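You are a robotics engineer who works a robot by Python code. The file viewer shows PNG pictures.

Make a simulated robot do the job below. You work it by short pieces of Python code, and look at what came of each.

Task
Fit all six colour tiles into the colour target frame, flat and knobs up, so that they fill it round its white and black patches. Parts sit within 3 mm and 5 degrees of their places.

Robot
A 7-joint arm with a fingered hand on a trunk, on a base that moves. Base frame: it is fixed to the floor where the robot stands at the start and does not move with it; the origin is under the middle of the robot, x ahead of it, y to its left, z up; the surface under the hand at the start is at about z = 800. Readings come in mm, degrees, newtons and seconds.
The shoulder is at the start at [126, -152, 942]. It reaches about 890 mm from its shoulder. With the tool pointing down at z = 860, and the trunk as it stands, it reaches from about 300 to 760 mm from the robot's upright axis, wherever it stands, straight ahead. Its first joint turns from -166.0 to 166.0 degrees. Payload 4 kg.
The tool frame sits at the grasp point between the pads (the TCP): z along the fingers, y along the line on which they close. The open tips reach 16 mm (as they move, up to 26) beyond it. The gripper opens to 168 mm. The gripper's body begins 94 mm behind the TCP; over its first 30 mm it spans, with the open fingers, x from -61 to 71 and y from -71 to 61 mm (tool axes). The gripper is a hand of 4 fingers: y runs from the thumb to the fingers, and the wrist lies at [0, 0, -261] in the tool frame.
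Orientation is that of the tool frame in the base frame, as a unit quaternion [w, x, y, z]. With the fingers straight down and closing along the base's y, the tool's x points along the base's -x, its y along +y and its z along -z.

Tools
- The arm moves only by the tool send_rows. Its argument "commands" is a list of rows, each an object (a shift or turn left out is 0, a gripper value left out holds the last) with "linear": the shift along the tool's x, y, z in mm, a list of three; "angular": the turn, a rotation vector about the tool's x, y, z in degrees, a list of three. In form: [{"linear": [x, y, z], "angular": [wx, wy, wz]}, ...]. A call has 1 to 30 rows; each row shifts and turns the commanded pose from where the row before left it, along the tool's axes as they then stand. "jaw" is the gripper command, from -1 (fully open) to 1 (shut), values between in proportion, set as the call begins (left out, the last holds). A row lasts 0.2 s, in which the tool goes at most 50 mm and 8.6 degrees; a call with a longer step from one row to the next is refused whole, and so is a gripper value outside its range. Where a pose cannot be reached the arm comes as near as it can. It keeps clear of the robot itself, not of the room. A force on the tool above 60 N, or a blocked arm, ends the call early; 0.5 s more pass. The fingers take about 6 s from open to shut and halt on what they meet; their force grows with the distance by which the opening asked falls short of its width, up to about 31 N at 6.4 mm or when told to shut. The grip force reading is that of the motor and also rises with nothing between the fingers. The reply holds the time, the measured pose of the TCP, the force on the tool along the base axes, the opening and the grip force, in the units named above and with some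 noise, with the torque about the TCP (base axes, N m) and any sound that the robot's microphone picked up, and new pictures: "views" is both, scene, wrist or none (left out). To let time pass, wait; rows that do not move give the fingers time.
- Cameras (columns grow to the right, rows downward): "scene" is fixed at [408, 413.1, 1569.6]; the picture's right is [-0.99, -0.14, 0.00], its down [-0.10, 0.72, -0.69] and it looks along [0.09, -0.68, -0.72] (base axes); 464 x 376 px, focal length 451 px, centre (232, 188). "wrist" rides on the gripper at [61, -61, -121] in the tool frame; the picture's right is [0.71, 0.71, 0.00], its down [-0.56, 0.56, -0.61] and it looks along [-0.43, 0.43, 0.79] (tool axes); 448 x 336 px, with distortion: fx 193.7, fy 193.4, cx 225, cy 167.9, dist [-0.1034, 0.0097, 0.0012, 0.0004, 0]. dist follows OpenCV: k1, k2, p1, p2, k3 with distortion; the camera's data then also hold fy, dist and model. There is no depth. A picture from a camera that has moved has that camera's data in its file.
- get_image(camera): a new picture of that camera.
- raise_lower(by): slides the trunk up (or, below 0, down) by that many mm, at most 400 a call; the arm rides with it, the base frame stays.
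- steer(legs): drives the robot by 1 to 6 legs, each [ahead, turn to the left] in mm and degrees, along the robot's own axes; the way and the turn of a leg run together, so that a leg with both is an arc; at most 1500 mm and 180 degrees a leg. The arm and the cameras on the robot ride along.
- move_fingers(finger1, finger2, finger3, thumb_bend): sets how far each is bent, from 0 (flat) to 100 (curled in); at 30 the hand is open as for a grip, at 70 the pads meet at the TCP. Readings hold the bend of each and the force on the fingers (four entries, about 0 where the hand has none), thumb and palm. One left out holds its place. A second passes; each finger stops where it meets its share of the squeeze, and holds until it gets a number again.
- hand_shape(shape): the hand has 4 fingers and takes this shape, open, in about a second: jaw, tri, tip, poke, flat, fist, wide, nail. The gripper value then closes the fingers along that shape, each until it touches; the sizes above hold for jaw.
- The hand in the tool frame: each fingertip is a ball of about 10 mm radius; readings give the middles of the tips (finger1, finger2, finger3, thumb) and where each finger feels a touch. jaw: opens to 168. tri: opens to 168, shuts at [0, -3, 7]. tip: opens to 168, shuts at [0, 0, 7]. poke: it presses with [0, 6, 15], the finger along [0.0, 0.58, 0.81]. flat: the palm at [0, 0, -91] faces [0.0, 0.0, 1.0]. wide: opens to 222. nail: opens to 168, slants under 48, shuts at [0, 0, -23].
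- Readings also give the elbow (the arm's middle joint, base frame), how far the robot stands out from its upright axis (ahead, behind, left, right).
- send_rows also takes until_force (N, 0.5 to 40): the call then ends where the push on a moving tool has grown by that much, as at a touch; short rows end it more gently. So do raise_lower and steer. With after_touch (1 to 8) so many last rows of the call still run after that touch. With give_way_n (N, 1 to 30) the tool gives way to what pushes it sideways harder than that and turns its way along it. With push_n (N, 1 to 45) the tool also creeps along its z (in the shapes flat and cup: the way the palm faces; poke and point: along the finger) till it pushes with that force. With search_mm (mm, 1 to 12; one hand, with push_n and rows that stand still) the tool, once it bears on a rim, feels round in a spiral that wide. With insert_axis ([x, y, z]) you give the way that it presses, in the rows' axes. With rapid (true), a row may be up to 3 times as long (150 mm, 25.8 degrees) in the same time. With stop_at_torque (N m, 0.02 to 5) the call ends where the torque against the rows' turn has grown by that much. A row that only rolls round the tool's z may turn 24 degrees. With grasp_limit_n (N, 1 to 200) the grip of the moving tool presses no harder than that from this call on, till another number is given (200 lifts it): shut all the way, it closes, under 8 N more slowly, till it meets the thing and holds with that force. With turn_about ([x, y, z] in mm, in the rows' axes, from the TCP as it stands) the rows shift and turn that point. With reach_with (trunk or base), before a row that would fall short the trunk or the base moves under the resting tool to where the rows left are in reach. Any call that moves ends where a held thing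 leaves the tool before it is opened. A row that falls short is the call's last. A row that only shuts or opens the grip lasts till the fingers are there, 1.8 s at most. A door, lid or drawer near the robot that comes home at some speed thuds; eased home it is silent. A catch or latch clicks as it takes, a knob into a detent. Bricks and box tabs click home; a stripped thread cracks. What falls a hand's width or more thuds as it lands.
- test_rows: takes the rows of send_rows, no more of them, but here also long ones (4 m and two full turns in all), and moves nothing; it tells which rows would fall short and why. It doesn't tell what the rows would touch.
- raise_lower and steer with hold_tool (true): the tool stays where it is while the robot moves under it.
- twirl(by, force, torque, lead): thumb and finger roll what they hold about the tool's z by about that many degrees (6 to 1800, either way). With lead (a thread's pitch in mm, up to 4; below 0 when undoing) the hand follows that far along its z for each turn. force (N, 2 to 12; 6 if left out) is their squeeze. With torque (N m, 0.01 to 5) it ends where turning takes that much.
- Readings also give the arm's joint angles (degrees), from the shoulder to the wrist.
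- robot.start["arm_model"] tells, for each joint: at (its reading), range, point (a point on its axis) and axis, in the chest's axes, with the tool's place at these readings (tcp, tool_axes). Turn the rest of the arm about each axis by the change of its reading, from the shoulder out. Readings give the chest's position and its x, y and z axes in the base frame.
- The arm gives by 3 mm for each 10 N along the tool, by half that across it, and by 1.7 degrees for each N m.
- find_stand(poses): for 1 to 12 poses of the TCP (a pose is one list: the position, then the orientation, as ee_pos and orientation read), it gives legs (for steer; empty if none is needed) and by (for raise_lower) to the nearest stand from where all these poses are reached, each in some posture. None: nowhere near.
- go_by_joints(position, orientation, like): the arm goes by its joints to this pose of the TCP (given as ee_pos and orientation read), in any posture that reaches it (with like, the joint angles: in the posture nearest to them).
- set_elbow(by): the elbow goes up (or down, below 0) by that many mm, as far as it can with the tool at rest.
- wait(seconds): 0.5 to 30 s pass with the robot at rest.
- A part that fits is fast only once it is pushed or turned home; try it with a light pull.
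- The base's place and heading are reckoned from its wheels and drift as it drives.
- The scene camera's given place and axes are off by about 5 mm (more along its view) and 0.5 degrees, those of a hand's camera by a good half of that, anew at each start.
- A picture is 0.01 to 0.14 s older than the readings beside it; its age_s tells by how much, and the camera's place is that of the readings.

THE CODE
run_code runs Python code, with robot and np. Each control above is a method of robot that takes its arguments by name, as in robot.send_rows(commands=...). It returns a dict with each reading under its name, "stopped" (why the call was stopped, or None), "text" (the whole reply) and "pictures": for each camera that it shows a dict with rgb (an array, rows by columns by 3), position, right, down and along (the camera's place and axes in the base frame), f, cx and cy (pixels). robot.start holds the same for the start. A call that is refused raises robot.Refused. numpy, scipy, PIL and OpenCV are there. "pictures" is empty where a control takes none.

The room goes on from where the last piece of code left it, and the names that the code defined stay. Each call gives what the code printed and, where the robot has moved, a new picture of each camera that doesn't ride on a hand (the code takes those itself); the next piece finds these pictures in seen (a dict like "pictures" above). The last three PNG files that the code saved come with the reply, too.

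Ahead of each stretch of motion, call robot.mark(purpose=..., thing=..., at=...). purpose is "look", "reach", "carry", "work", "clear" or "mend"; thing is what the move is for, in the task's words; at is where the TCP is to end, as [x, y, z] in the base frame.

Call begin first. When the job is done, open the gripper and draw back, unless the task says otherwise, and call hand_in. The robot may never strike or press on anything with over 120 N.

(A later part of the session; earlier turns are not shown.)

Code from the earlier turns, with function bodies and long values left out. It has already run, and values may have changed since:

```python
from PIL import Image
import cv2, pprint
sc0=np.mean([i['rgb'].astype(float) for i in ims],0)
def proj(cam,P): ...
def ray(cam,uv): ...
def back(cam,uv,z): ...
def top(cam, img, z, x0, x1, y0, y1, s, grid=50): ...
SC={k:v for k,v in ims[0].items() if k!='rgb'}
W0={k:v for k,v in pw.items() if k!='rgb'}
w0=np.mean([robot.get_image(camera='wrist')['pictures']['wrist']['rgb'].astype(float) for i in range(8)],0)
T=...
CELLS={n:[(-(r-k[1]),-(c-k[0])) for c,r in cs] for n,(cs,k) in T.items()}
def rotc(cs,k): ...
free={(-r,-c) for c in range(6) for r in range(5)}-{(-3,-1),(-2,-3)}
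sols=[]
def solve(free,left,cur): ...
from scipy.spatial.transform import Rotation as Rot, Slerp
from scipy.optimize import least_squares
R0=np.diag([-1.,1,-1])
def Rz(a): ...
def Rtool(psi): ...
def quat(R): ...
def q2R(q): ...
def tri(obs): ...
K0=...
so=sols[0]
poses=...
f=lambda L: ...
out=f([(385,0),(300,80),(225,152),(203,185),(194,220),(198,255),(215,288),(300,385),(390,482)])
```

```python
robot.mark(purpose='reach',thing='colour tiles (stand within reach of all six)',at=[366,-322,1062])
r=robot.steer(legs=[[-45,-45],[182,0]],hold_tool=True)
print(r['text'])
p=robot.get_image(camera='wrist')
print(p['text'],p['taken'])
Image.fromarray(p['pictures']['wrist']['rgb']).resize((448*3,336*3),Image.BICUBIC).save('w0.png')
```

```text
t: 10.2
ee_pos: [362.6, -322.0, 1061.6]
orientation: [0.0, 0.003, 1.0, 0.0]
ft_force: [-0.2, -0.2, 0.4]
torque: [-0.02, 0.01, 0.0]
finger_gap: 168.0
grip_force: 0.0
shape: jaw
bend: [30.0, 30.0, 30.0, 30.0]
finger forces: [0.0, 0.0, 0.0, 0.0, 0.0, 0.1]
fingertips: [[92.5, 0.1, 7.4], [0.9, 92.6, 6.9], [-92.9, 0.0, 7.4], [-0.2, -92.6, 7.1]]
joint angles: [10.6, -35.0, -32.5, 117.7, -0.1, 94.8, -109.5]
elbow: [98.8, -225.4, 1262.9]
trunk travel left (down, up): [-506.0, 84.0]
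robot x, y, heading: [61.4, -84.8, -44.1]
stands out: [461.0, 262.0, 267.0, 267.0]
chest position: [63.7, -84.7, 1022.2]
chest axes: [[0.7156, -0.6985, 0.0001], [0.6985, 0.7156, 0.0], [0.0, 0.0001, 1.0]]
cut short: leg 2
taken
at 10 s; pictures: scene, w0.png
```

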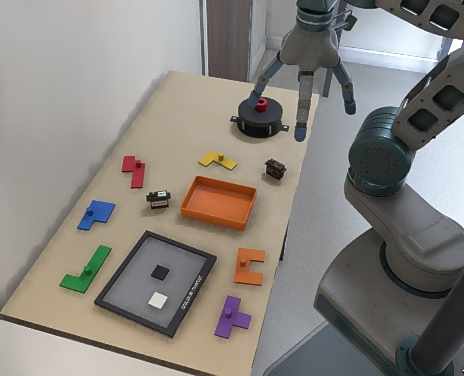

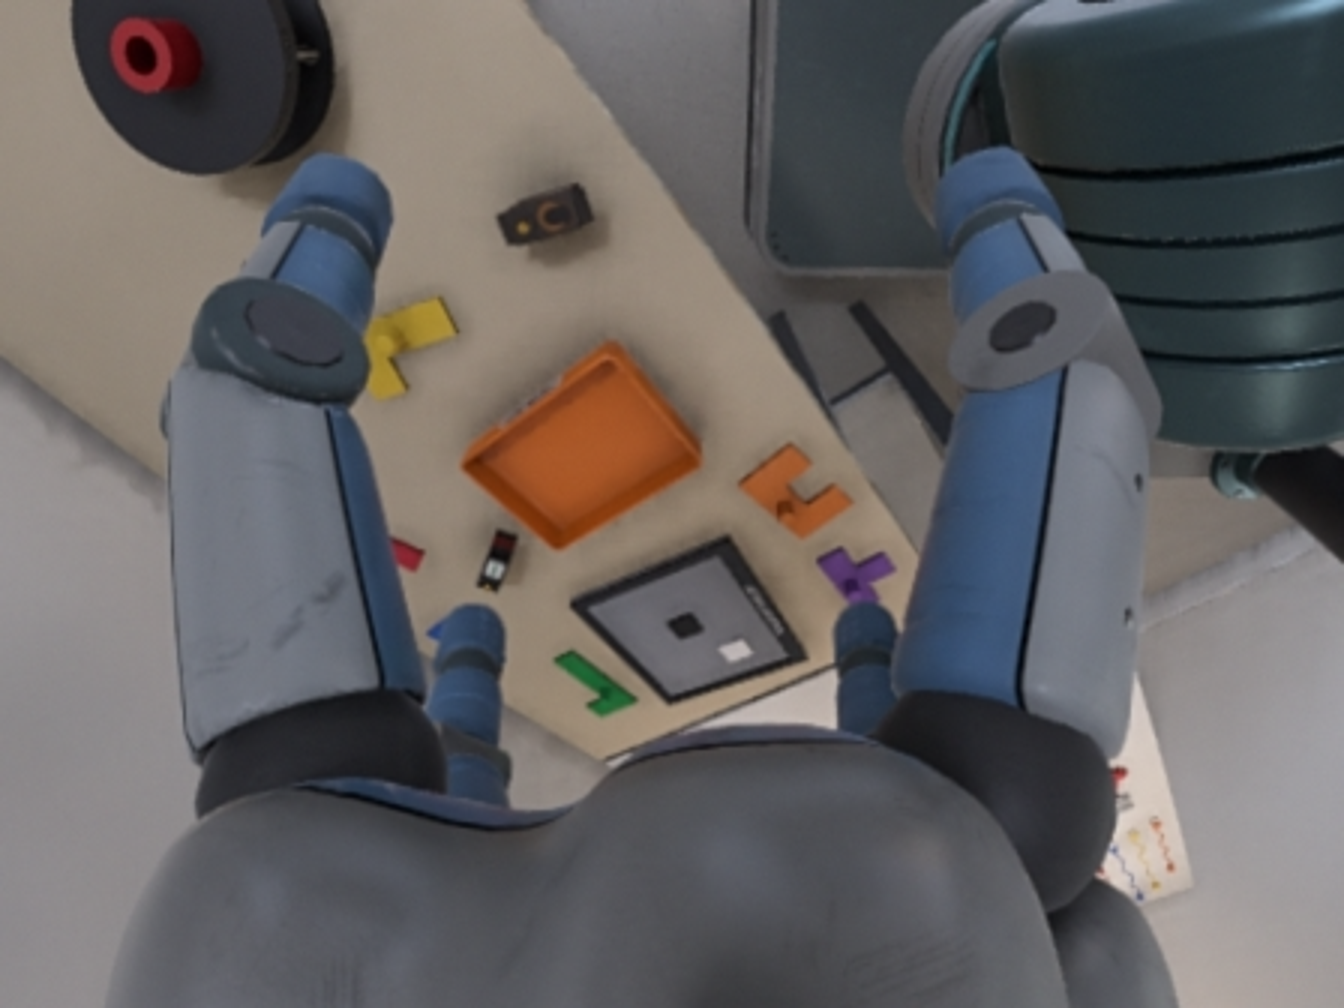

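```python
print(r['stopped'],[k for k in r])
print(robot.find_stand(poses=poses)['text'])
print(robot.find_stand(poses=poses[:8]+poses[9:])['text'])
wn=Rz(-8.3)@np.array([1.,0,0]); wt=Rz(-8.3)@np.array([0,1.,0])
for t in (0,3,5,8):
    R=Rot.from_rotvec(-wt*np.radians(t)).as_matrix()@Rtool(-53)
    print(t,R[:,2].round(2),robot.find_stand(poses=[[812,-200,815]+quat(R),[805,-200,880]+quat(R)])['text'])
ps=[robot.get_image(camera='wrist') for i in range(6)]
for p in ps: print({k:v for k,v in p['pictures']['wrist'].items() if k in('position','right','along')})
```

```text
None ['stopped', 'text', 't', 'ee_pos', 'orientation', 'ft_force', 'torque', 'finger_gap', 'grip_force', 'shape', 'bend', 'finger forces', 'fingertips', 'joint angles', 'elbow', 'trunk travel left (down, up)', 'robot x, y, heading', 'stands out', 'chest position', 'chest axes', 'cut short', 'pictures']
legs: [[75.0, 0.0], [0.0, 30.0]]
by: 0.0
legs: [[75.0, 0.0], [0.0, 15.0]]
by: 0.0
0 [ 0.  0. -1.] legs: [[75.0, 0.0], [0.0, 30.0]]
by: 0.0
3 [ 0.05 -0.01 -1.  ] legs: [[75.0, 0.0], [0.0, 30.0]]
by: 0.0
5 [ 0.09 -0.01 -1.  ] legs: [[75.0, 0.0], [0.0, 30.0]]
by: 0.0
8 [ 0.14 -0.02 -0.99] legs: [[75.0, 0.0], [0.0, 15.0]]
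by: 0.0
{'position': array([ 301.4, -381.3, 1183.4]), 'right': array([-0.7039,  0.7103, -0.0011]), 'along': array([ 0.4366,  0.4313, -0.7895])}
{'position': array([ 301.4, -381.3, 1183.4]), 'right': array([-0.7039,  0.7103, -0.0011]), 'along': array([ 0.4366,  0.4313, -0.7895])}
{'position': array([ 301.4, -381.3, 1183.4]), 'right': array([-0.7039,  0.7103, -0.0011]), 'along': array([ 0.4366,  0.4313, -0.7895])}
{'position': array([ 301.4, -381.3, 1183.4]), 'right': array([-0.7039,  0.7103, -0.0011]), 'along': array([ 0.4366,  0.4313, -0.7895])}
{'position': array([ 301.4, -381.3, 1183.4]), 'right': array([-0.7039,  0.7103, -0.0011]), 'along': array([ 0.4366,  0.4313, -0.7895])}
{'position': array([ 301.4, -381.3, 1183.4]), 'right': array([-0.7039,  0.7103, -0.0011]), 'along': array([ 0.4366,  0.4313, -0.7895])}
at 10 s; pictures: scene
```

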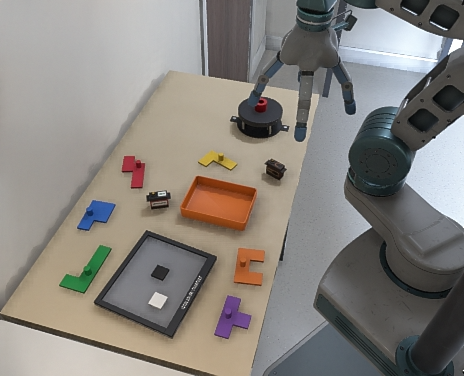

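```python
CUR=[np.array(r['ee_pos']),q2R(r['orientation'])]
def torows(seq,cur=None):
    p,R=cur or CUR; rows=[]
    for p2,R2 in seq:
        p2=np.asarray(p2,float)
        rows.append({'linear':[float(v) for v in R.T@(p2-p)],'angular':[float(v) for v in Rot.from_matrix(R.T@R2).as_rotvec(degrees=True)]})
        p,R=p2,R2
    return rows
for i,ps_ in enumerate(poses):
    p=np.array(ps_[:3]);R=q2R(ps_[3:])
    print(p.round(),robot.test_rows(commands=torows([(p+[0,0,80],R),(p-[0,0,8],R)]))['text'])
for t in (0,3,5,8):
    R=Rot.from_rotvec(-wt*np.radians(t)).as_matrix()@Rtool(-53)
    print(t,robot.test_rows(commands=torows([([790,-200,880],R),([812,-200,812],R)]))['text'])
```

```text
[ 548 -412  820] every row is in reach
fingertips at the last pose, as now bent (base frame): [[455.0, -412.0, 805.0], [548.0, -319.0, 805.0], [641.0, -411.0, 805.0], [548.0, -505.0, 805.0]]
[551. -71. 830.] every row is in reach
fingertips at the last pose, as now bent (base frame): [[528.0, 20.0, 815.0], [641.0, -48.0, 815.0], [573.0, -161.0, 815.0], [460.0, -93.0, 815.0]]
[ 748 -358  820] every row is in reach
fingertips at the last pose, as now bent (base frame): [[692.0, -283.0, 805.0], [822.0, -301.0, 804.0], [804.0, -432.0, 804.0], [674.0, -413.0, 805.0]]
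[566. -17. 830.] every row is in reach
fingertips at the last pose, as now bent (base frame): [[550.0, 75.0, 815.0], [657.0, 0.0, 815.0], [582.0, -108.0, 815.0], [474.0, -33.0, 815.0]]
[760 -45 820] every row is in reach
fingertips at the last pose, as now bent (base frame): [[668.0, -31.0, 805.0], [773.0, 48.0, 805.0], [852.0, -57.0, 804.0], [747.0, -136.0, 805.0]]
[662.  14. 830.] every row is in reach
fingertips at the last pose, as now bent (base frame): [[684.0, 104.0, 815.0], [752.0, -8.0, 815.0], [640.0, -76.0, 815.0], [572.0, 37.0, 815.0]]
[ 455 -105  820] every row is in reach
fingertips at the last pose, as now bent (base frame): [[389.0, -39.0, 805.0], [521.0, -39.0, 805.0], [521.0, -170.0, 805.0], [389.0, -170.0, 805.0]]
[ 658. -102.  830.] every row is in reach
fingertips at the last pose, as now bent (base frame): [[613.0, -20.0, 815.0], [739.0, -56.0, 815.0], [703.0, -183.0, 815.0], [577.0, -146.0, 815.0]]
[ 810 -195  820] would fall short: row 1 (row 1: the arm can't take that pose from this posture; short by 7.0 mm and 0.0 degrees; another posture of the arm reaches the last pose; with reach_with the robot looks for a place from which the rows are in reach)
fingertips at the last pose, as now bent (base frame): [[736.0, -250.0, 805.0], [754.0, -120.0, 805.0], [884.0, -138.0, 804.0], [866.0, -269.0, 804.0]]
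[647. -40. 830.] every row is in reach
fingertips at the last pose, as now bent (base frame): [[607.0, 45.0, 815.0], [731.0, 0.0, 815.0], [686.0, -124.0, 815.0], [562.0, -79.0, 815.0]]
[470  12 820] every row is in reach
fingertips at the last pose, as now bent (base frame): [[470.0, 105.0, 805.0], [563.0, 12.0, 805.0], [470.0, -81.0, 805.0], [377.0, 12.0, 805.0]]
[604. -86. 830.] every row is in reach
fingertips at the last pose, as now bent (base frame): [[512.0, -73.0, 815.0], [617.0, 6.0, 815.0], [696.0, -99.0, 815.0], [591.0, -178.0, 815.0]]
0 every row is in reach
fingertips at the last pose, as now bent (base frame): [[756.0, -125.0, 805.0], [886.0, -143.0, 804.0], [868.0, -274.0, 804.0], [738.0, -255.0, 805.0]]
3 every row is in reach
fingertips at the last pose, as now bent (base frame): [[756.0, -125.0, 801.0], [886.0, -143.0, 808.0], [868.0, -274.0, 808.0], [738.0, -255.0, 801.0]]
5 every row is in reach
fingertips at the last pose, as now bent (base frame): [[757.0, -125.0, 799.0], [886.0, -143.0, 810.0], [868.0, -274.0, 810.0], [738.0, -256.0, 799.0]]
8 every row is in reach
fingertips at the last pose, as now bent (base frame): [[758.0, -125.0, 795.0], [887.0, -143.0, 814.0], [868.0, -274.0, 814.0], [739.0, -256.0, 795.0]]
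at 10 s; pictures: scene
```

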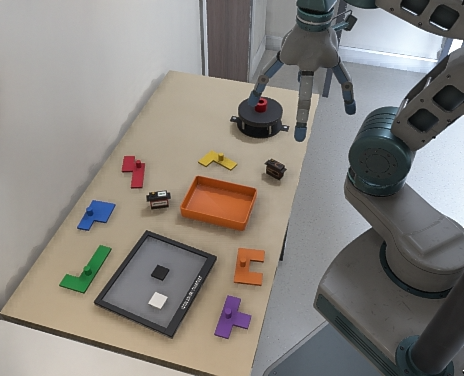

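```python
from scipy.interpolate import BSpline
def jaw(g): return float(1-2*g/168)
def path(ctrl,R2,v=40,w=7,nmin=3,r0=0.0,r1=1.0,cur=None):
    p0,Ra=cur or CUR
    C=np.array([p0]+[np.asarray(c,float) for c in ctrl]); k=min(2,len(C)-1)
    t=np.r_[[0]*k,np.linspace(0,1,len(C)-k+1),[1]*k]
    P=BSpline(t,C,k)(np.linspace(0,1,400)); S=np.r_[0,np.cumsum(np.linalg.norm(np.diff(P,axis=0),axis=1))]
    rv=Rot.from_matrix(R2@Ra.T).as_rotvec()
    for n in range(nmin,31):
        u=np.linspace(0,1,n+1); s=u*u*(3-2*u)
        ur=np.clip((u-r0)/(r1-r0),0,1); sr=0.5*ur+0.5*ur*ur*(3-2*ur)
        if np.diff(s).max()*S[-1]<=v and np.degrees(np.diff(sr).max()*np.linalg.norm(rv))<=w: break
    return [(np.array([np.interp(a*S[-1],S,P[:,i]) for i in range(3)]),Rot.from_rotvec(rv*b).as_matrix()@Ra) for a,b in zip(s[1:],sr[1:])]
def yaw(R): M=R@R0.T; return np.degrees(np.arctan2(M[1,0]-M[0,1],M[0,0]+M[1,1]))
KEYS=('stopped','t','ee_pos','ft_force','torque','finger_gap','grip_force','finger forces','fingertips','joint angles','chest position')
STD=set(r)-{'cut short'}
def rep(r):
    print({k:r[k] for k in KEYS},{k:r[k] for k in r if k not in STD})
    print(' yaw',yaw(q2R(r['orientation'])).round(2),'cmd',CUR[0].round(2),yaw(CUR[1]).round(2))
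def go(seq,**kw):
    global LAST
    r=robot.send_rows(commands=torows(seq),**kw); LAST=r
    CUR[:]=[np.array(seq[-1][0],float),seq[-1][1]]
    rep(r); return r
VIEWS=[]
def snap(name,n=6,show=True):
    ps=[robot.get_image(camera='wrist')['pictures']['wrist'] for i in range(n)]
    v={k:x for k,x in ps[-1].items() if k!='rgb'}
    v['img']=np.mean([p['rgb'].astype(np.float32) for p in ps],0); v['name']=name; v['r']=LAST
    VIEWS.append(v)
    if show: Image.fromarray(v['img'].astype(np.uint8)).resize((448*3,336*3),Image.BICUBIC).save('w0.png')
    return v
LAST=r
snap('start',show=False)
robot.mark(purpose='reach',thing='yellow colour tile',at=[546,-413,812])
r=go(path([(520,-400,1010),(545,-412,890)],Rtool(0),v=28),jaw=jaw(60))
v=snap('y_high')
```

```text
{'stopped': None, 't': 13.6, 'ee_pos': [543.4, -411.9, 888.7], 'ft_force': [0.0, 0.3, -0.1], 'torque': [0.02, -0.02, 0.02], 'finger_gap': 59.6, 'grip_force': 0.1, 'finger forces': [0.1, 0.0, 0.1, 0.1, 0.0, 0.0], 'fingertips': [[38.9, 0.0, 7.3], [-0.3, 39.3, 7.1], [-38.6, 0.2, 6.6], [-0.1, -38.8, 7.9]], 'joint angles': [7.7, -27.6, 15.5, 105.0, 0.0, 59.7, -114.7], 'chest position': [63.7, -84.7, 1022.2]} {"joints allow a turn about the tool's z of": [310.0, -60.0]}
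 yaw 0.11 cmd [ 545. -412.  890.] 0.0
at 14 s; pictures: scene, w0.png
```

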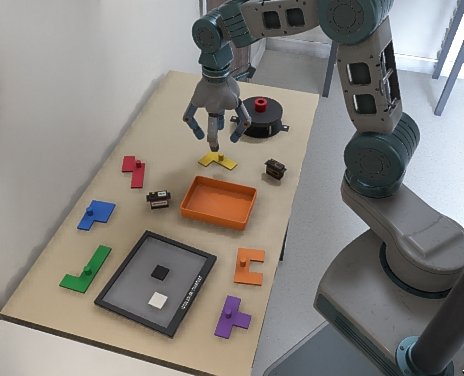

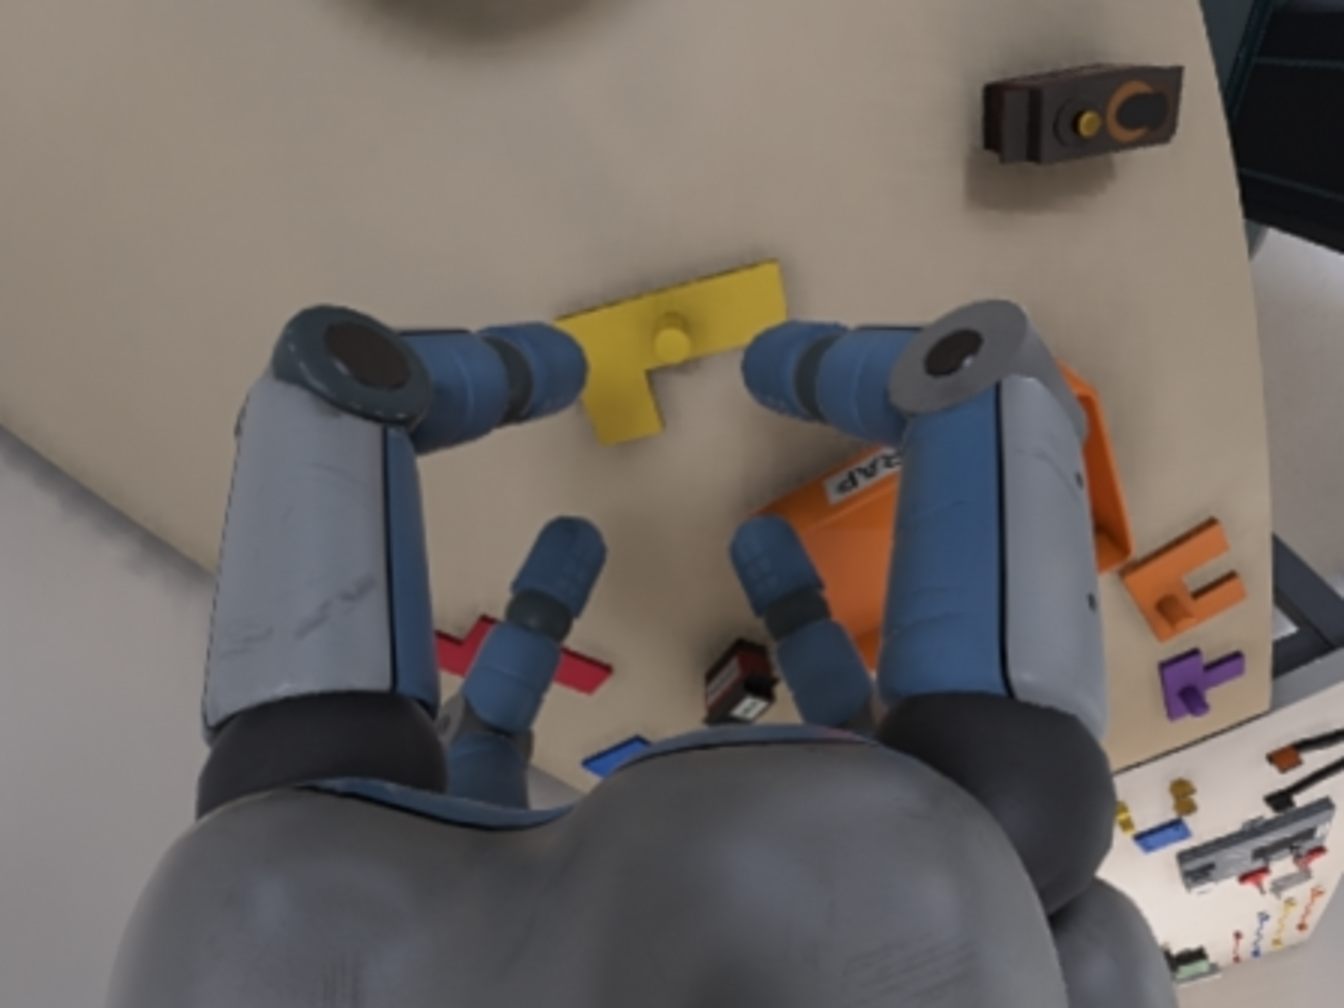

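```python
Image.fromarray(v['img'].astype(np.uint8)).crop((175,75,275,160)).resize((1200,1020),Image.NEAREST).save('w0.png')
Image.fromarray(sc0.astype(np.uint8)).crop((85,220,275,345)).resize((190*7,125*7),Image.NEAREST).save('s0.png')
for vv in VIEWS:
    R=q2R(vv['r']['orientation']); print(R.T@(vv['position']-vv['r']['ee_pos']),R.T@vv['right'],R.T@vv['down'],R.T@vv['along'])
print(tri([(v,(778/3-.5,262/3-.5)),(VIEWS[0],(441/3-.5,297/3-.5))]),tri([(v,(778/3-.5,262/3-.5)),(SC,(948/4-.5,120+175/4-.5))]))
print(tri([(v,(1216/3-.5,520/3-.5)),(VIEWS[0],(791/3-.5,444/3-.5))]))
import importlib
for m in ('shapely','numba','skimage','matplotlib'):
    print(m,importlib.util.find_spec(m) is not None)
```

```text
[  60.84310161  -59.6661293  -121.8       ] [0.70814909 0.70606385 0.0011    ] [-0.55695214  0.55965176 -0.6138    ] [-0.43400436  0.43391181  0.7895    ]
[  61.00839296  -58.97859161 -122.45718321] [0.70868891 0.70561879 0.00173758] [-0.55536244  0.55928794 -0.61542412] [-0.43522767  0.43513357  0.78826714]
(array([ 495.7, -408.4,  806. ]), [array([-0., -0.]), array([-0.,  0.])]) (array([ 503.3, -404.2,  794.1]), [array([-4.5,  4.6]), array([2.7, 0.3])])
(array([ 406.7, -153.6,  803.2]), [array([-0.1,  0.3]), array([ 0. , -0.2])])
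shapely False
numba False
skimage False
matplotlib False
at 14 s; pictures: w0.png, s0.png
```

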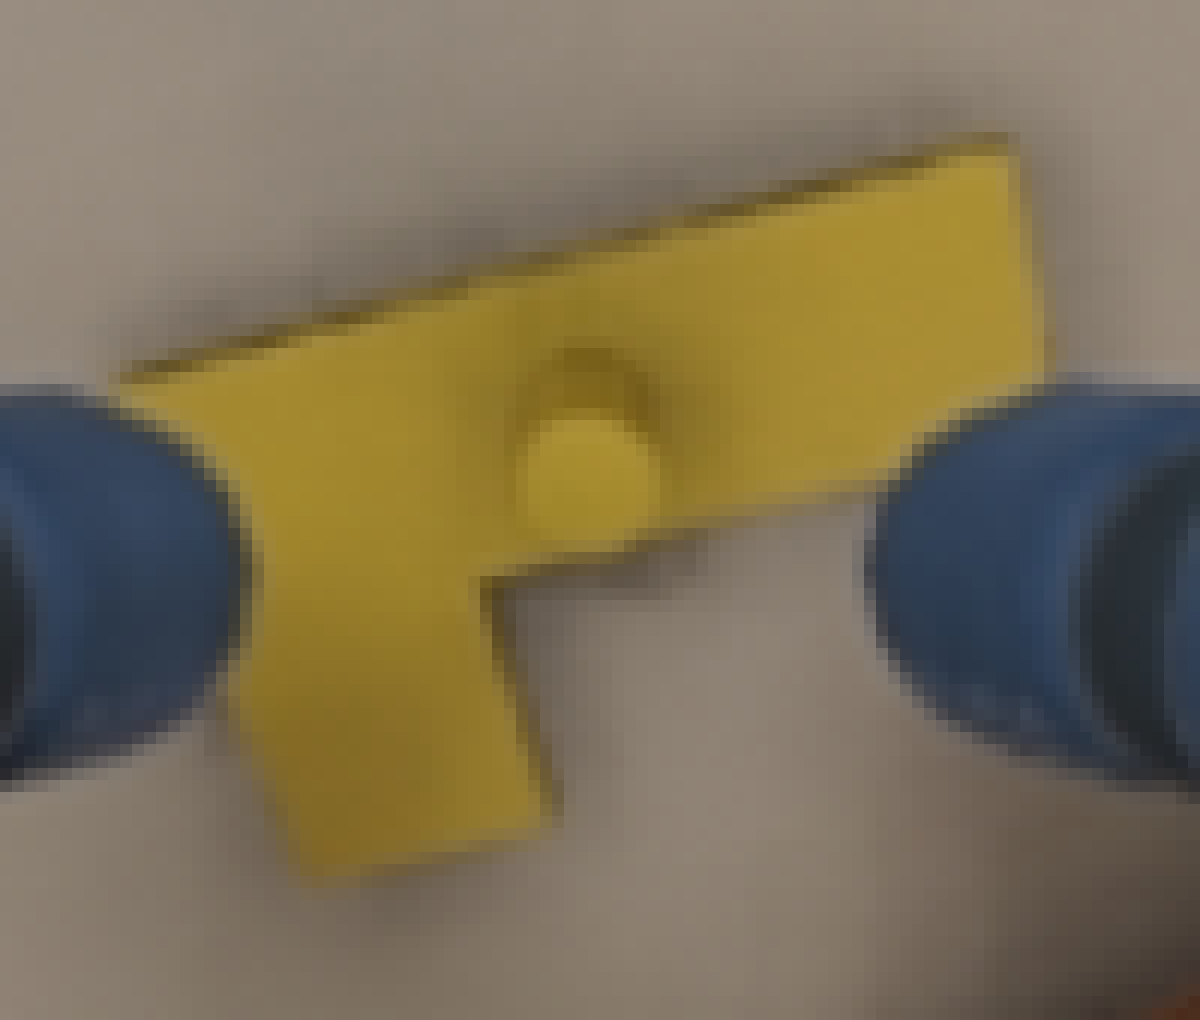

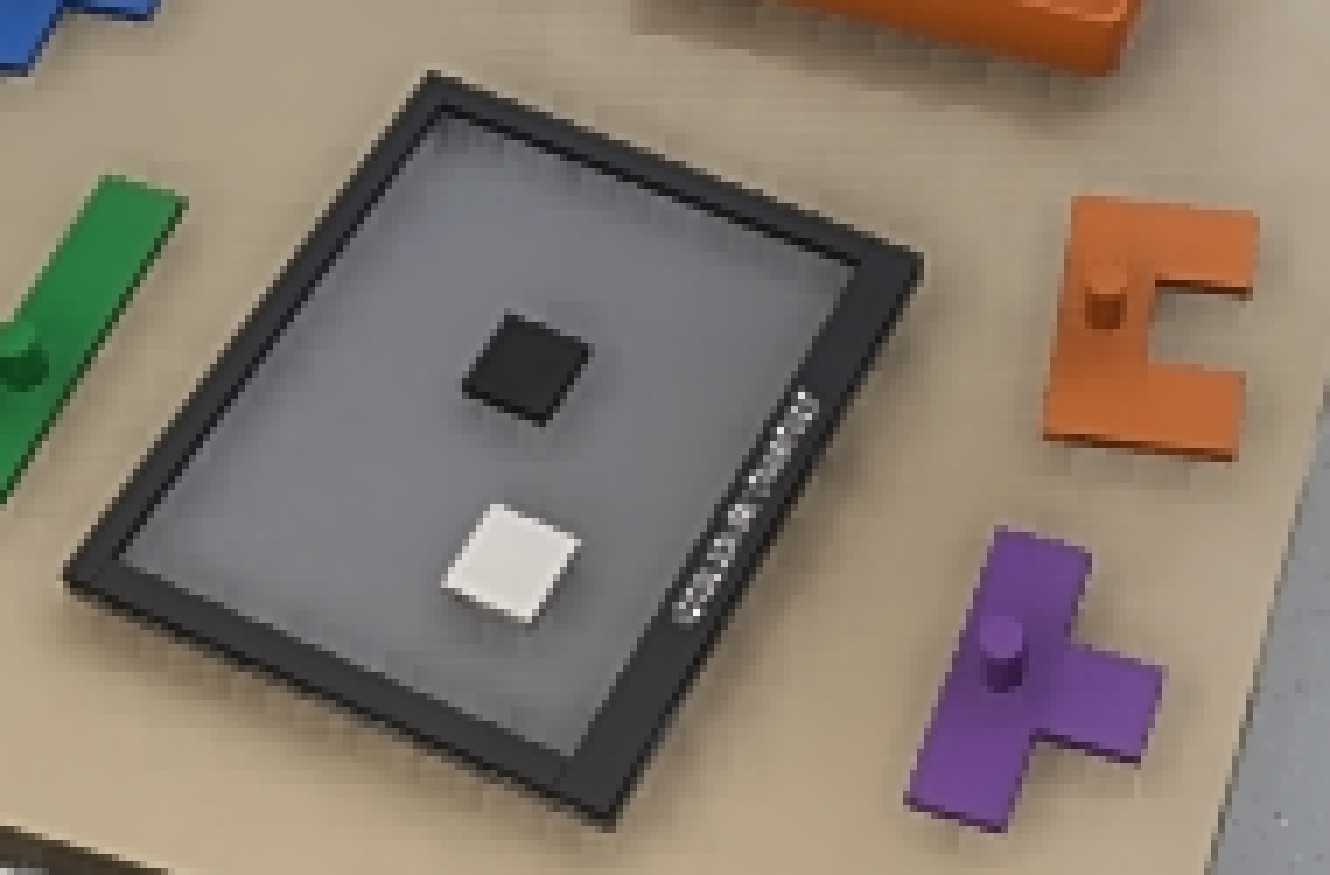

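```python
from scipy.special import ndtr
def outline(cells):
    cs=set(cells);E={}
    for x,y in cs:
        if (x,y-1) not in cs:E[(x-.5,y-.5)]=(x+.5,y-.5)
        if (x+1,y) not in cs:E[(x+.5,y-.5)]=(x+.5,y+.5)
        if (x,y+1) not in cs:E[(x+.5,y+.5)]=(x-.5,y+.5)
        if (x-1,y) not in cs:E[(x-.5,y+.5)]=(x-.5,y-.5)
    p=min(E);L=[p]
    while E[L[-1]]!=p:L.append(E[L[-1]])
    L=np.array(L);a=L-np.roll(L,1,0);b=np.roll(L,-1,0)-L
    k=np.abs(a-b).sum(1)>0;n=lambda d:np.c_[d[:,1],-d[:,0]]
    return L[k],(n(a)+n(b))[k]
OUT={n:outline(c) for n,c in CELLS.items()}
PAR={};PRI={}
def addp(k,val,sd): PAR[k]=np.atleast_1d(np.array(val,float));PRI[k]=(PAR[k].copy(),np.broadcast_to(np.array(sd,float),PAR[k].shape).copy())
addp('he',[0]*6,[2.5,2.5,3,.3,.3,.3]);addp('sc',[0]*6,[6,6,10,.6,.6,.6])
addp('zt',800,3);addp('th',4,.7);addp('c',28,.7);addp('g',.6,.4)
addp('fl',3,1.5);addp('rim',5,1.5);addp('ph',4,1.5);addp('fg',.6,.6);addp('pg',.6,.6);addp('rw',[10,18],2)
addp('frame',[612,-46,-16],30)
for n,p in {'yellow':(537,-416,-30),'red':(740,-362,11),'green':(755,-48,-9.5),'orange':(447,-110,.5),'blue':(803,-198,-4),'purple':(462,8,-8)}.items(): addp(n+'0',p,30)
CAMT=np.array([60.8,-59.8,-122.1]);CAMR=np.array([[.7071,.7071,0],[-.5578,.5578,-.6146],[-.4346,.4346,.7888]]).T
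def orth(M): U,_,V=np.linalg.svd(M);return U@V
CAMR=orth(CAMR)
def camR(v): return orth(np.c_[v['right'],v['down'],v['along']])
def tcp_of(v): R=camR(v)@CAMR.T; return v['position']-R@CAMT,R
def rv2R(a): return cv2.Rodrigues(np.radians(np.asarray(a,float)))[0]
def cam_of(v,P=PAR):
    if 'R' not in v: v['R']=camR(v)
    d=P['he']+P.get('v_'+v['name'],0) if 'dist' in v else P['sc']
    R=v['R']@rv2R(d[3:]);c={k:v[k] for k in('f','cx','cy','fy','dist') if k in v}
    c['cx']=c['cx']-.5;c['cy']=c['cy']-.5
    if 'dist' in v and 'fs' in P: c['f']=c['f']*(1+P['fs'][0]/100);c['fy']=c['fy']*(1+P['fs'][0]/100);c['cx']+=P['fs'][1];c['cy']+=P['fs'][2]
    c.update(position=v['position']+v['R']@d[:3],right=R[:,0],down=R[:,1],along=R[:,2]);return c
def rz(a): a=np.radians(a);c,s=np.cos(a),np.sin(a);return np.array([[c,-s,0],[s,c,0],[0,0,1]])
def pose_of(v,st,P=PAR):
    p=P[st]
    if len(p)==6: return rv2R([p[4],p[5],0])@rz(p[2]),np.array([p[0],p[1],p[3]])
    return rz(p[2]),np.array([p[0],p[1],P['zt'][0]+(P['fl'][0] if st.endswith('F') else 0)])
def rect(x0,x1,y0,y1): return np.array([[x0,y0],[x1,y0],[x1,y1],[x0,y1]])
def prisms(n,P=PAR):
    c=P['c'][0]
    if n!='frame': return [(OUT[n][0]*c-OUT[n][1]*P['g'][0],P['th'][0],0)]
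    a,b=2.5*c+P['fg'][0],3*c+P['fg'][0];w,w2=P['rw'];fl=P['fl'][0];h=c/2-P['pg'][0]
    return [(rect(-a-w2,a+w,-b-w,b+w),fl+P['rim'][0],0),(rect(-a,a,-b,b)[::-1],fl+P['rim'][0],fl),
            (rect(-c-h,-c+h,1.5*c-h,1.5*c+h),fl+P['ph'][0],fl),(rect(-h,h,-.5*c-h,-.5*c+h),fl+P['ph'][0],fl)]
def verts(n,P=PAR):
    return np.vstack([np.c_[np.vstack([p,p]),np.r_[[zt]*len(p),[zb]*len(p)]] for p,zt,zb in prisms(n,P)])
KR,KH=6.0,18.0
def knob(R,t,z,rr=None):
    a=np.linspace(0,2*np.pi,25);rr=rr or KR
    return np.c_[rr*np.cos(a),rr*np.sin(a),np.full(25,PAR['th'][0]+z)]@R.T+t
COL={'yellow':(165,140,50),'red':(155,35,52),'green':(32,118,52),'orange':(175,92,42),'blue':(35,80,160),'purple':(100,58,130)}
def cosang(a,b): return np.degrees(np.arccos(np.clip(np.dot(a,b)/np.linalg.norm(a)/np.linalg.norm(b),-1,1)))
def measure(v,rng=2.0,only=None):
    cam=cam_of(v);img=v['img'];H,W=img.shape[:2];sig=.55 if 'dist' in v else .4
    mask=v.get('mask',np.zeros((H,W),np.uint8)).copy();sil={}
    for n,st in v['obj'].items():
        if n=='frame':continue
        R,t=pose_of(v,st);uv=proj(cam,np.vstack([knob(R,t,0),knob(R,t,KH)]))
        cv2.fillConvexPoly(mask,cv2.convexHull(np.round(uv).astype(np.int32)),1)
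        if not st.endswith('0'):
            m=np.zeros((H,W),np.uint8);V=verts(n)@R.T+t;k=len(V)//2
            for q in (V[:k],V[k:]): cv2.fillPoly(m,[np.round(proj(cam,dens(q))).astype(np.int32)],1)
            sil[n]=(cv2.dilate(m,np.ones((3,3),np.uint8)),t[2])
    v.setdefault('obs',{})
    for n,st in v['obj'].items():
        if only and n not in only: continue
        R,t=pose_of(v,st);V=verts(n)@R.T+t;o=0;ob=[];mk=mask.copy()
        for n2,(m,z2) in sil.items():
            if n2!=n and z2>t[2]-3: mk|=m
        for pi,(poly,_,_) in enumerate(prisms(n)):
            k=len(poly)
            for e in range(k):
                i,j=o+e,o+(e+1)%k;A,B=V[i],V[j];dz=V[i+k]-A
                dd=np.array([A,B])-cam['position']
                if (dd@cam['along']/np.linalg.norm(dd,axis=1)).min()<.4: continue
                L=np.linalg.norm(proj(cam,B)-proj(cam,A))
                if L<7:continue
                nw=np.cross(B-A,R[:,2]);nw/=np.linalg.norm(nw)
                ts=np.linspace(2/L,1-2/L,max(1,int(round((L-4)/8)))+1)
                for ta,tb in zip(ts,ts[1:]):
                    tm=(ta+tb)/2;M=A+tm*(B-A)
                    a,b,m,mo,mb=proj(cam,[A+ta*(B-A),A+tb*(B-A),M,M+nw,M+dz])
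                    hl=np.linalg.norm(b-a)/2;tg=(b-a)/2/hl;nr=np.array([tg[1],-tg[0]])
                    if nr@(mo-m)<0:nr=-nr
                    w=max(0,nr@(mb-m));rad=int(hl+w+rng+4)
                    if not(4<m[0]<W-5 and 4<m[1]<H-5):continue
                    xs,ys=np.meshgrid(np.arange(max(0,int(m[0])-rad),min(W,int(m[0])+rad+1)),np.arange(max(0,int(m[1])-rad),min(H,int(m[1])+rad+1)))
                    q=np.c_[xs.ravel(),ys.ravel()];d=(q-m)@nr;s=(q-m)@tg
                    sel=(abs(s)<=hl)&(d>-rng-1.6)&(d<w+rng+1.6);q=q[sel];d=d[sel]
                    if len(q)<12 or mk[q[:,1],q[:,0]].any():continue
                    I=img[q[:,1],q[:,0]].astype(float);ds=np.arange(-rng,rng+.01,.05)
                    p1=ndtr((d[None]-ds[:,None])/sig);p2=ndtr((d[None]-ds[:,None]-w)/sig)
                    X=np.stack([1-p1,p1-p2,p2],-1);reg=np.array([-.55,1,0])*np.sqrt(hl*2)*(1.0 if w<2 else .2)
                    G=X.transpose(0,2,1)@X+np.outer(reg,reg)+1e-6*np.eye(3);Bv=X.transpose(0,2,1)@I;C=np.linalg.solve(G,Bv)
                    err=(I*I).sum()-(C*Bv).sum((1,2));bi=err.argmin()
                    if bi in(0,len(ds)-1):continue
                    Ct,Cs,Cb=C[bi];rms=np.sqrt(max(err[bi],0)/len(q));con=np.linalg.norm(Ct-Cb)
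                    if con<25 or rms>.22*con:continue
                    if n!='frame':
                        if cosang(Ct,COL[n])>9 or cosang(Cb,COL[n])<9:continue
                    elif cosang(Ct+10,(1,1,1))>9 or (Ct.sum()>Cb.sum())!=(pi==2):continue
                    wt_=np.sqrt(hl/4)/(.18+rms/con)
                    c1,c2=np.sum((Ct-Cs)**2),np.sum((Cs-Cb)**2)
                    lv=0 if w==0 else c2/(c1+c2)
                    ob.append([i,j,k,tm,lv,*(m+nr*(ds[bi]+lv*w)),*nr,wt_])
            o+=2*k
        v['obs'][n]=np.array(ob).reshape(-1,10)
def dens(q,m=8): return np.vstack([np.linspace(a,b,m,endpoint=False) for a,b in zip(q,np.roll(q,-1,0))])
def vres(v,P):
    cam=cam_of(v,P);out=[np.zeros(0)]
    for n,ob in v['obs'].items():
        if not len(ob) or n not in v['obj']:continue
        R,t=pose_of(v,v['obj'][n],P);V=verts(n,P)@R.T+t;i,j,k=ob[:,:3].astype(int).T
        X=V[i]+ob[:,3:4]*(V[j]-V[i])+ob[:,4:5]*(V[i+k]-V[i])
        out.append(((proj(cam,X)-ob[:,5:7])*ob[:,7:9]).sum(1)*ob[:,9]*v.get('w',1))
    return np.concatenate(out)
SD={}
STATES=lambda:{st for v in VIEWS for st in v.get('obj',{}).values()}
def fit(views,keys=None,it=5):
    keys=list(keys or PAR);idx={};o=0;sts=STATES()
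    for k in keys: idx[k]=o;o+=len(PAR[k])
    for _ in range(it):
        sd=np.concatenate([PRI[k][1] for k in keys]);Hh=np.diag(1/sd**2);gr=np.concatenate([PAR[k]-PRI[k][0] for k in keys])/sd**2
        for v in views:
            r0=vres(v,PAR);J=np.zeros((len(r0),o))
            for k in keys:
                if (k.startswith('v_') and k!='v_'+v['name']) or (k in sts and k not in v['obj'].values()):continue
                for a in range(len(PAR[k])):
                    PAR[k][a]+=1e-3;J[:,idx[k]+a]=(vres(v,PAR)-r0)/1e-3;PAR[k][a]-=1e-3
            sc_=max(1.5,2*np.median(abs(r0))) if len(r0) else 1
            w=1/(1+(r0/sc_)**2);Hh+=J.T@(J*w[:,None]);gr+=J.T@(w*r0)
        dx=-np.linalg.solve(Hh,gr)
        for k in keys:PAR[k]+=dx[idx[k]:idx[k]+len(PAR[k])]
    s=np.sqrt(np.diag(np.linalg.inv(Hh)))
    for k in keys:SD[k]=s[idx[k]:idx[k]+len(PAR[k])]
def show(keys=None):
    for k in keys or PAR: print(k,PAR[k].round(2),'+-',SD.get(k,np.zeros(1)).round(2))
def overlay(v,fn,box=None,S=3):
    cam=cam_of(v);H,W=v['img'].shape[:2];x0,y0,x1,y1=box or(0,0,W,H)
    im=v['img'].copy()
    if 'mask' in v: im[v['mask']>0]*=.6
    im=cv2.resize(im[y0:y1,x0:x1].astype(np.uint8),None,fx=S,fy=S,interpolation=cv2.INTER_CUBIC)
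    f=lambda uv:np.round(((uv-[x0,y0]+.5)*S-.5)*16).astype(np.int32)
    for n,st in v['obj'].items():
        R,t=pose_of(v,st)
        for p,zt,zb in prisms(n): cv2.polylines(im,[f(proj(cam,dens(np.c_[p,[zt]*len(p)])@R.T+t))],True,(0,255,255),1,cv2.LINE_AA,4)
        if n!='frame':
            for z in(0,KH):cv2.polylines(im,[f(proj(cam,knob(R,t,z)))],True,(255,255,255),1,cv2.LINE_AA,4)
        for o in v.get('obs',{}).get(n,[]):cv2.circle(im,tuple(int(a) for a in f(o[5:7])),32,(255,0,255),-1,cv2.LINE_AA,4)
    Image.fromarray(im).save(fn)
def pmask(polys,dil=1):
    m=np.zeros((336,448),np.uint8)
    for p in polys: cv2.fillPoly(m,[np.round(np.array(p)/3-.5).astype(np.int32)],1)
    return cv2.dilate(m,np.ones((2*dil+1,2*dil+1),np.uint8))
PALM=[(100,1008),(130,900),(195,815),(205,745),(380,688),(440,720),(445,785),(565,805),(640,745),(760,722),(860,728),(915,690),(1050,712),(1115,790),(1105,880),(1170,950),(1180,1008)]
M168=pmask([PALM,[(190,760),(160,410),(200,300),(245,270),(275,190),(330,150),(375,165),(395,215),(372,300),(365,400),(425,690)],[(425,690),(440,615),(480,600),(507,625),(512,810),(430,800)],[(835,730),(835,620),(865,598),(895,620),(950,400),(950,280),(932,200),(960,150),(1015,148),(1080,265),(1120,300),(1160,400),(1135,740),(1100,790)]])
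M60=pmask([PALM,[(203,740),(235,420),(285,320),(330,303),(400,328),(540,320),(585,350),(585,395),(520,425),(420,455),(440,720)],[(435,725),(500,620),(535,530),(575,513),(608,545),(560,650),(530,740),(530,810),(440,800)],[(810,730),(728,560),(740,520),(780,515),(825,590),(880,680),(900,445),(790,420),(742,385),(750,340),(800,318),(920,325),(1000,297),(1090,410),(1108,730),(1100,790)]])
VS=dict(SC,img=sc0.astype(np.float32),name='scene0',w=.6)
ST={n:n+'0' for n in T};ST['frame']='frame'
VS['obj']=dict(ST);VIEWS[0]['obj']=dict(ST);VIEWS[0]['mask']=M168
VIEWS[1]['obj']={n:ST[n] for n in('yellow','red','orange','purple','blue')};VIEWS[1]['mask']=M60
VIEWS.insert(0,VS)
for vv in VIEWS[1:]: addp('v_'+vv['name'],[0]*6,[.25,.25,.25,.06,.06,.06])
# coarse start for the scene camera from hand-picked corners
V1=VIEWS[1];pp=[((632,719),(736,649),807),((1059,521),(791,444),804),((948,175),(441,297),804),((868,545),(729,536),808),((586,441),(571,604),808),((690,866),(807,657),808),((376,728),(669,703),808),((446,513),(573,650),804),((954,512),(738,484),804),((937,646),(806,537),804),((571,268),(425,551),804)]
Xw=np.array([back(cam_of(V1),np.array(b)/3-.5,z)[0] for a,b,z in pp]);us=np.array([(a[0]/4-.5,120+a[1]/4-.5) for a,b,z in pp])
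so_=least_squares(lambda x:np.r_[(proj(cam_of(VS,dict(PAR,sc=x)),Xw)-us).ravel()/.6,x/PRI['sc'][1]],np.zeros(6));PAR['sc']=so_.x;print(so_.x.round(2),so_.fun.round(1))
for rg in(3,3,2,1.5):
    measure(VS,rg);fit([VS],list(ST.values()))
for rg in(3,2,1.5,1.2):
    for vv in VIEWS:measure(vv,rg)
    fit(VIEWS)
show();print([(len(vres(vv,PAR)),vres(vv,PAR).std().round(2)) for vv in VIEWS])
overlay(VS,'s0.png',(40,130,300,350),5);overlay(VIEWS[1],'w1.png',(110,85,310,250),6);overlay(VIEWS[2],'w0.png',(130,70,430,270),4)
```

```text
[ -3.82  -0.52 -14.19   0.43   0.84  -0.4 ] [-2.2  3.9 -1.3 -0.6 -0.2  0.5  0.7  0.  -0.9  1.9 -1.3 -1.5 -0.5  1.2
  3.  -2.   0.2 -2.   2.  -0.7  0.7 -1.  -0.6 -0.1 -1.4  0.7  1.4 -0.7]
he [-0.44 -0.4   1.13  0.04  0.11  0.21] +- [2.34 2.21 2.33 0.12 0.12 0.14]
sc [ 1.8   0.82 -2.52  0.53  0.5  -0.38] +- [3.86 3.62 4.11 0.18 0.2  0.17]
zt [801.24] +- [2.05]
th [3.72] +- [0.41]
c [28.09] +- [0.13]
g [0.43] +- [0.13]
fl [6.07] +- [0.59]
rim [5.56] +- [0.72]
ph [5.34] +- [0.71]
fg [0.71] +- [0.32]
pg [0.67] +- [0.27]
rw [ 8.73 15.  ] +- [0.41 0.44]
frame [611.11 -50.8  -15.99] +- [2.65 2.6  0.22]
yellow0 [ 538.73 -416.31  -29.48] +- [2.44 2.43 0.28]
red0 [ 735.65 -360.15   10.79] +- [2.88 2.58 0.96]
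green0 [748.45 -45.73  -9.67] +- [2.9  2.79 0.58]
orange0 [ 4.4734e+02 -1.1003e+02  4.4000e-01] +- [2.5  2.53 0.46]
blue0 [ 798.89 -194.38   -3.98] +- [2.94 2.79 1.51]
purple0 [461.04   6.08  -8.64] +- [2.59 2.7  0.83]
v_start [ 0.02 -0.03  0.02  0.02  0.02 -0.  ] +- [0.25 0.24 0.25 0.05 0.05 0.05]
v_y_high [-0.03  0.03 -0.01 -0.02 -0.01  0.01] +- [0.25 0.24 0.25 0.06 0.06 0.05]
[(122, np.float64(0.21)), (57, np.float64(0.56)), (40, np.float64(0.29))]
at 14 s; pictures: s0.png, w1.png, w0.png
```

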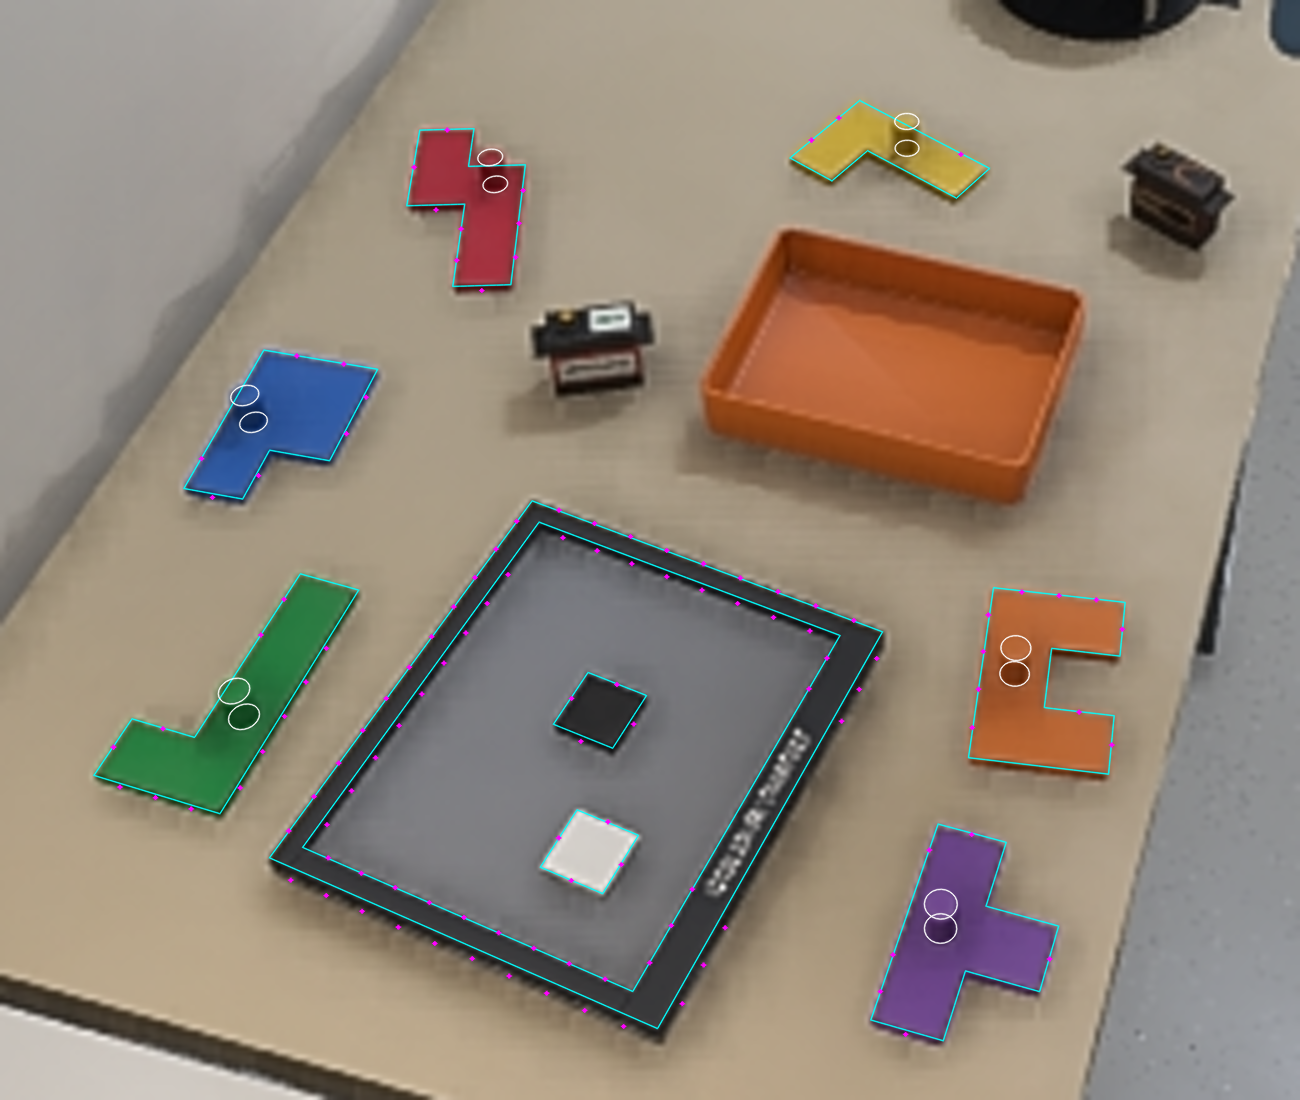

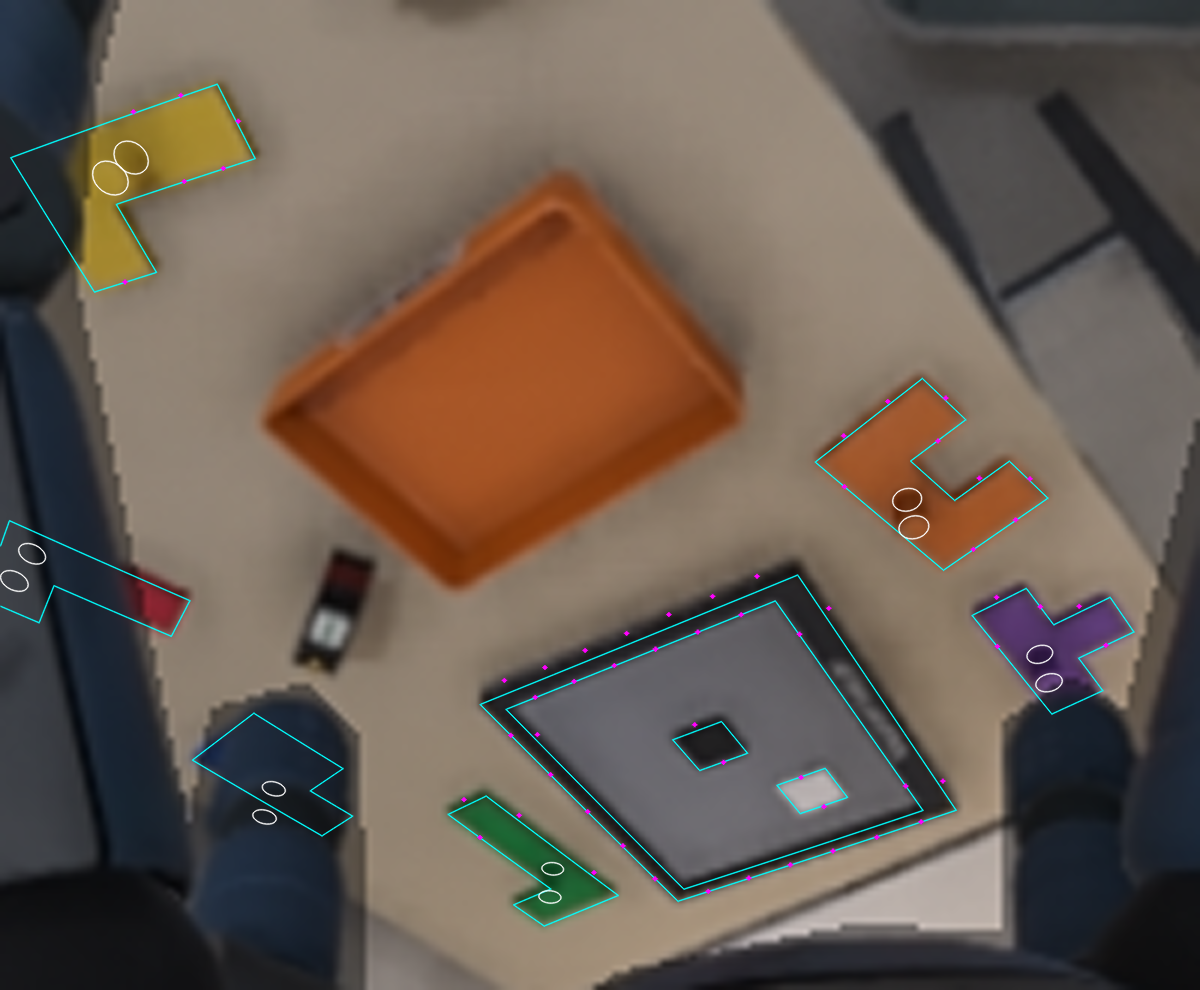

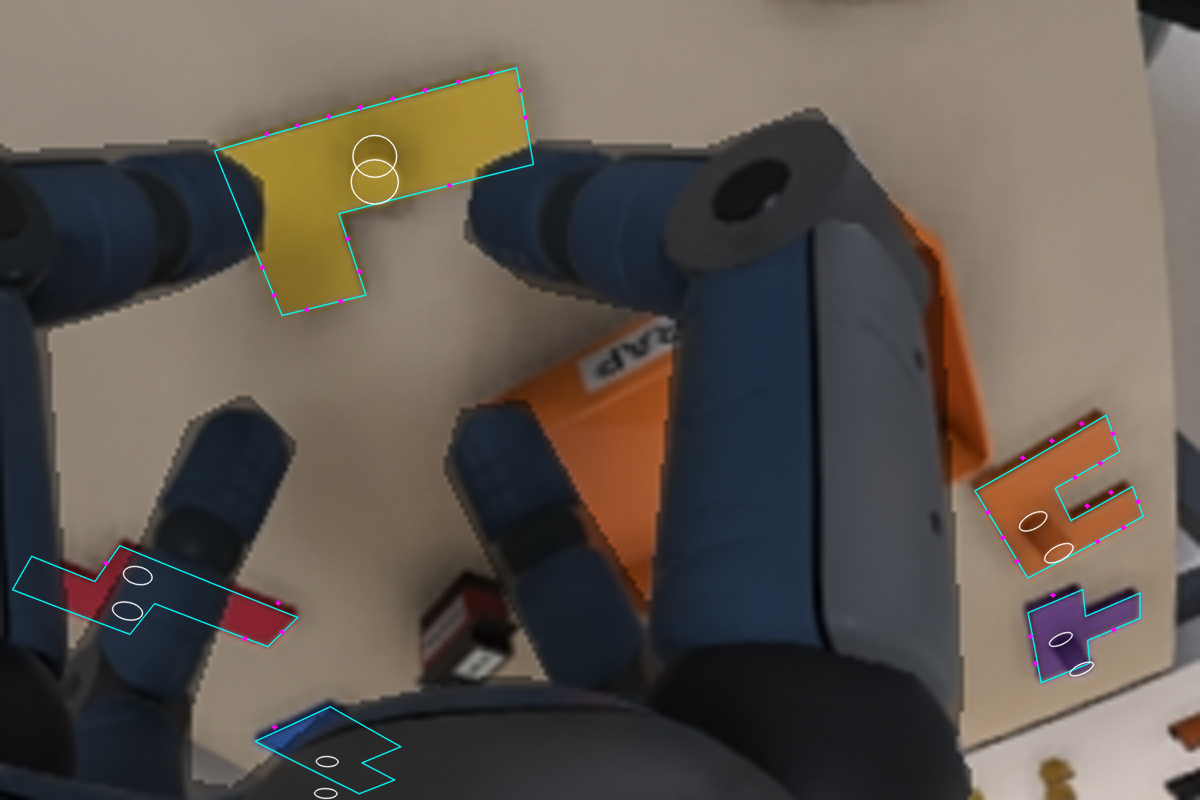

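```python
KH=16.0
def toolcam(P=PAR):
    v=dict(W0,position=CAMT,R=CAMR,name='none');return cam_of(v,P)
def sphere_uv(cam,C,rr):
    d=C-cam['position'];D=np.linalg.norm(d);d/=D;a=np.cross(d,[0.3,0.1,1]);a/=np.linalg.norm(a);b=np.cross(d,a)
    t=np.linspace(0,2*np.pi,60)[:,None];al=np.arcsin(rr/D)
    return proj(cam,cam['position']+100*(d*np.cos(al)+np.sin(al)*(a*np.cos(t)+b*np.sin(t))))
def tipov(v,fn,box,S,P=PAR,rr=10):
    x0,y0,x1,y1=box;im=cv2.resize(np.clip(v['img'][y0:y1,x0:x1]*1.3,0,255).astype(np.uint8),None,fx=S,fy=S,interpolation=cv2.INTER_CUBIC)
    f=lambda uv:np.round(((uv-[x0,y0]+.5)*S-.5)*16).astype(np.int32)
    tp=np.array(v['r']['fingertips']);a=np.abs(tp[:,:2]).max(1).mean();z=tp[:,2].mean()
    for C in [(a,0,z),(0,a,z),(-a,0,z),(0,-a,z)]: cv2.polylines(im,[f(sphere_uv(toolcam(P),np.array(C),rr))],True,(0,255,255),1,cv2.LINE_AA,4)
    Image.fromarray(im).save(fn)
tipov(VIEWS[2],'w0.png',(160,95,285,215),9);tipov(VIEWS[1],'w1.png',(80,40,370,240),4)
print(tcp_of(VIEWS[2]))
```

```text
(array([ 543.30118569, -411.01027482,  889.14579812]), array([[-9.99989257e-01, -4.16127792e-03, -2.04190600e-03],
       [-4.16023764e-03,  9.99991214e-01, -5.13447073e-04],
       [ 2.04402466e-03, -5.04946743e-04, -9.99997783e-01]]))
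at 14 s; pictures: w0.png, w1.png
```

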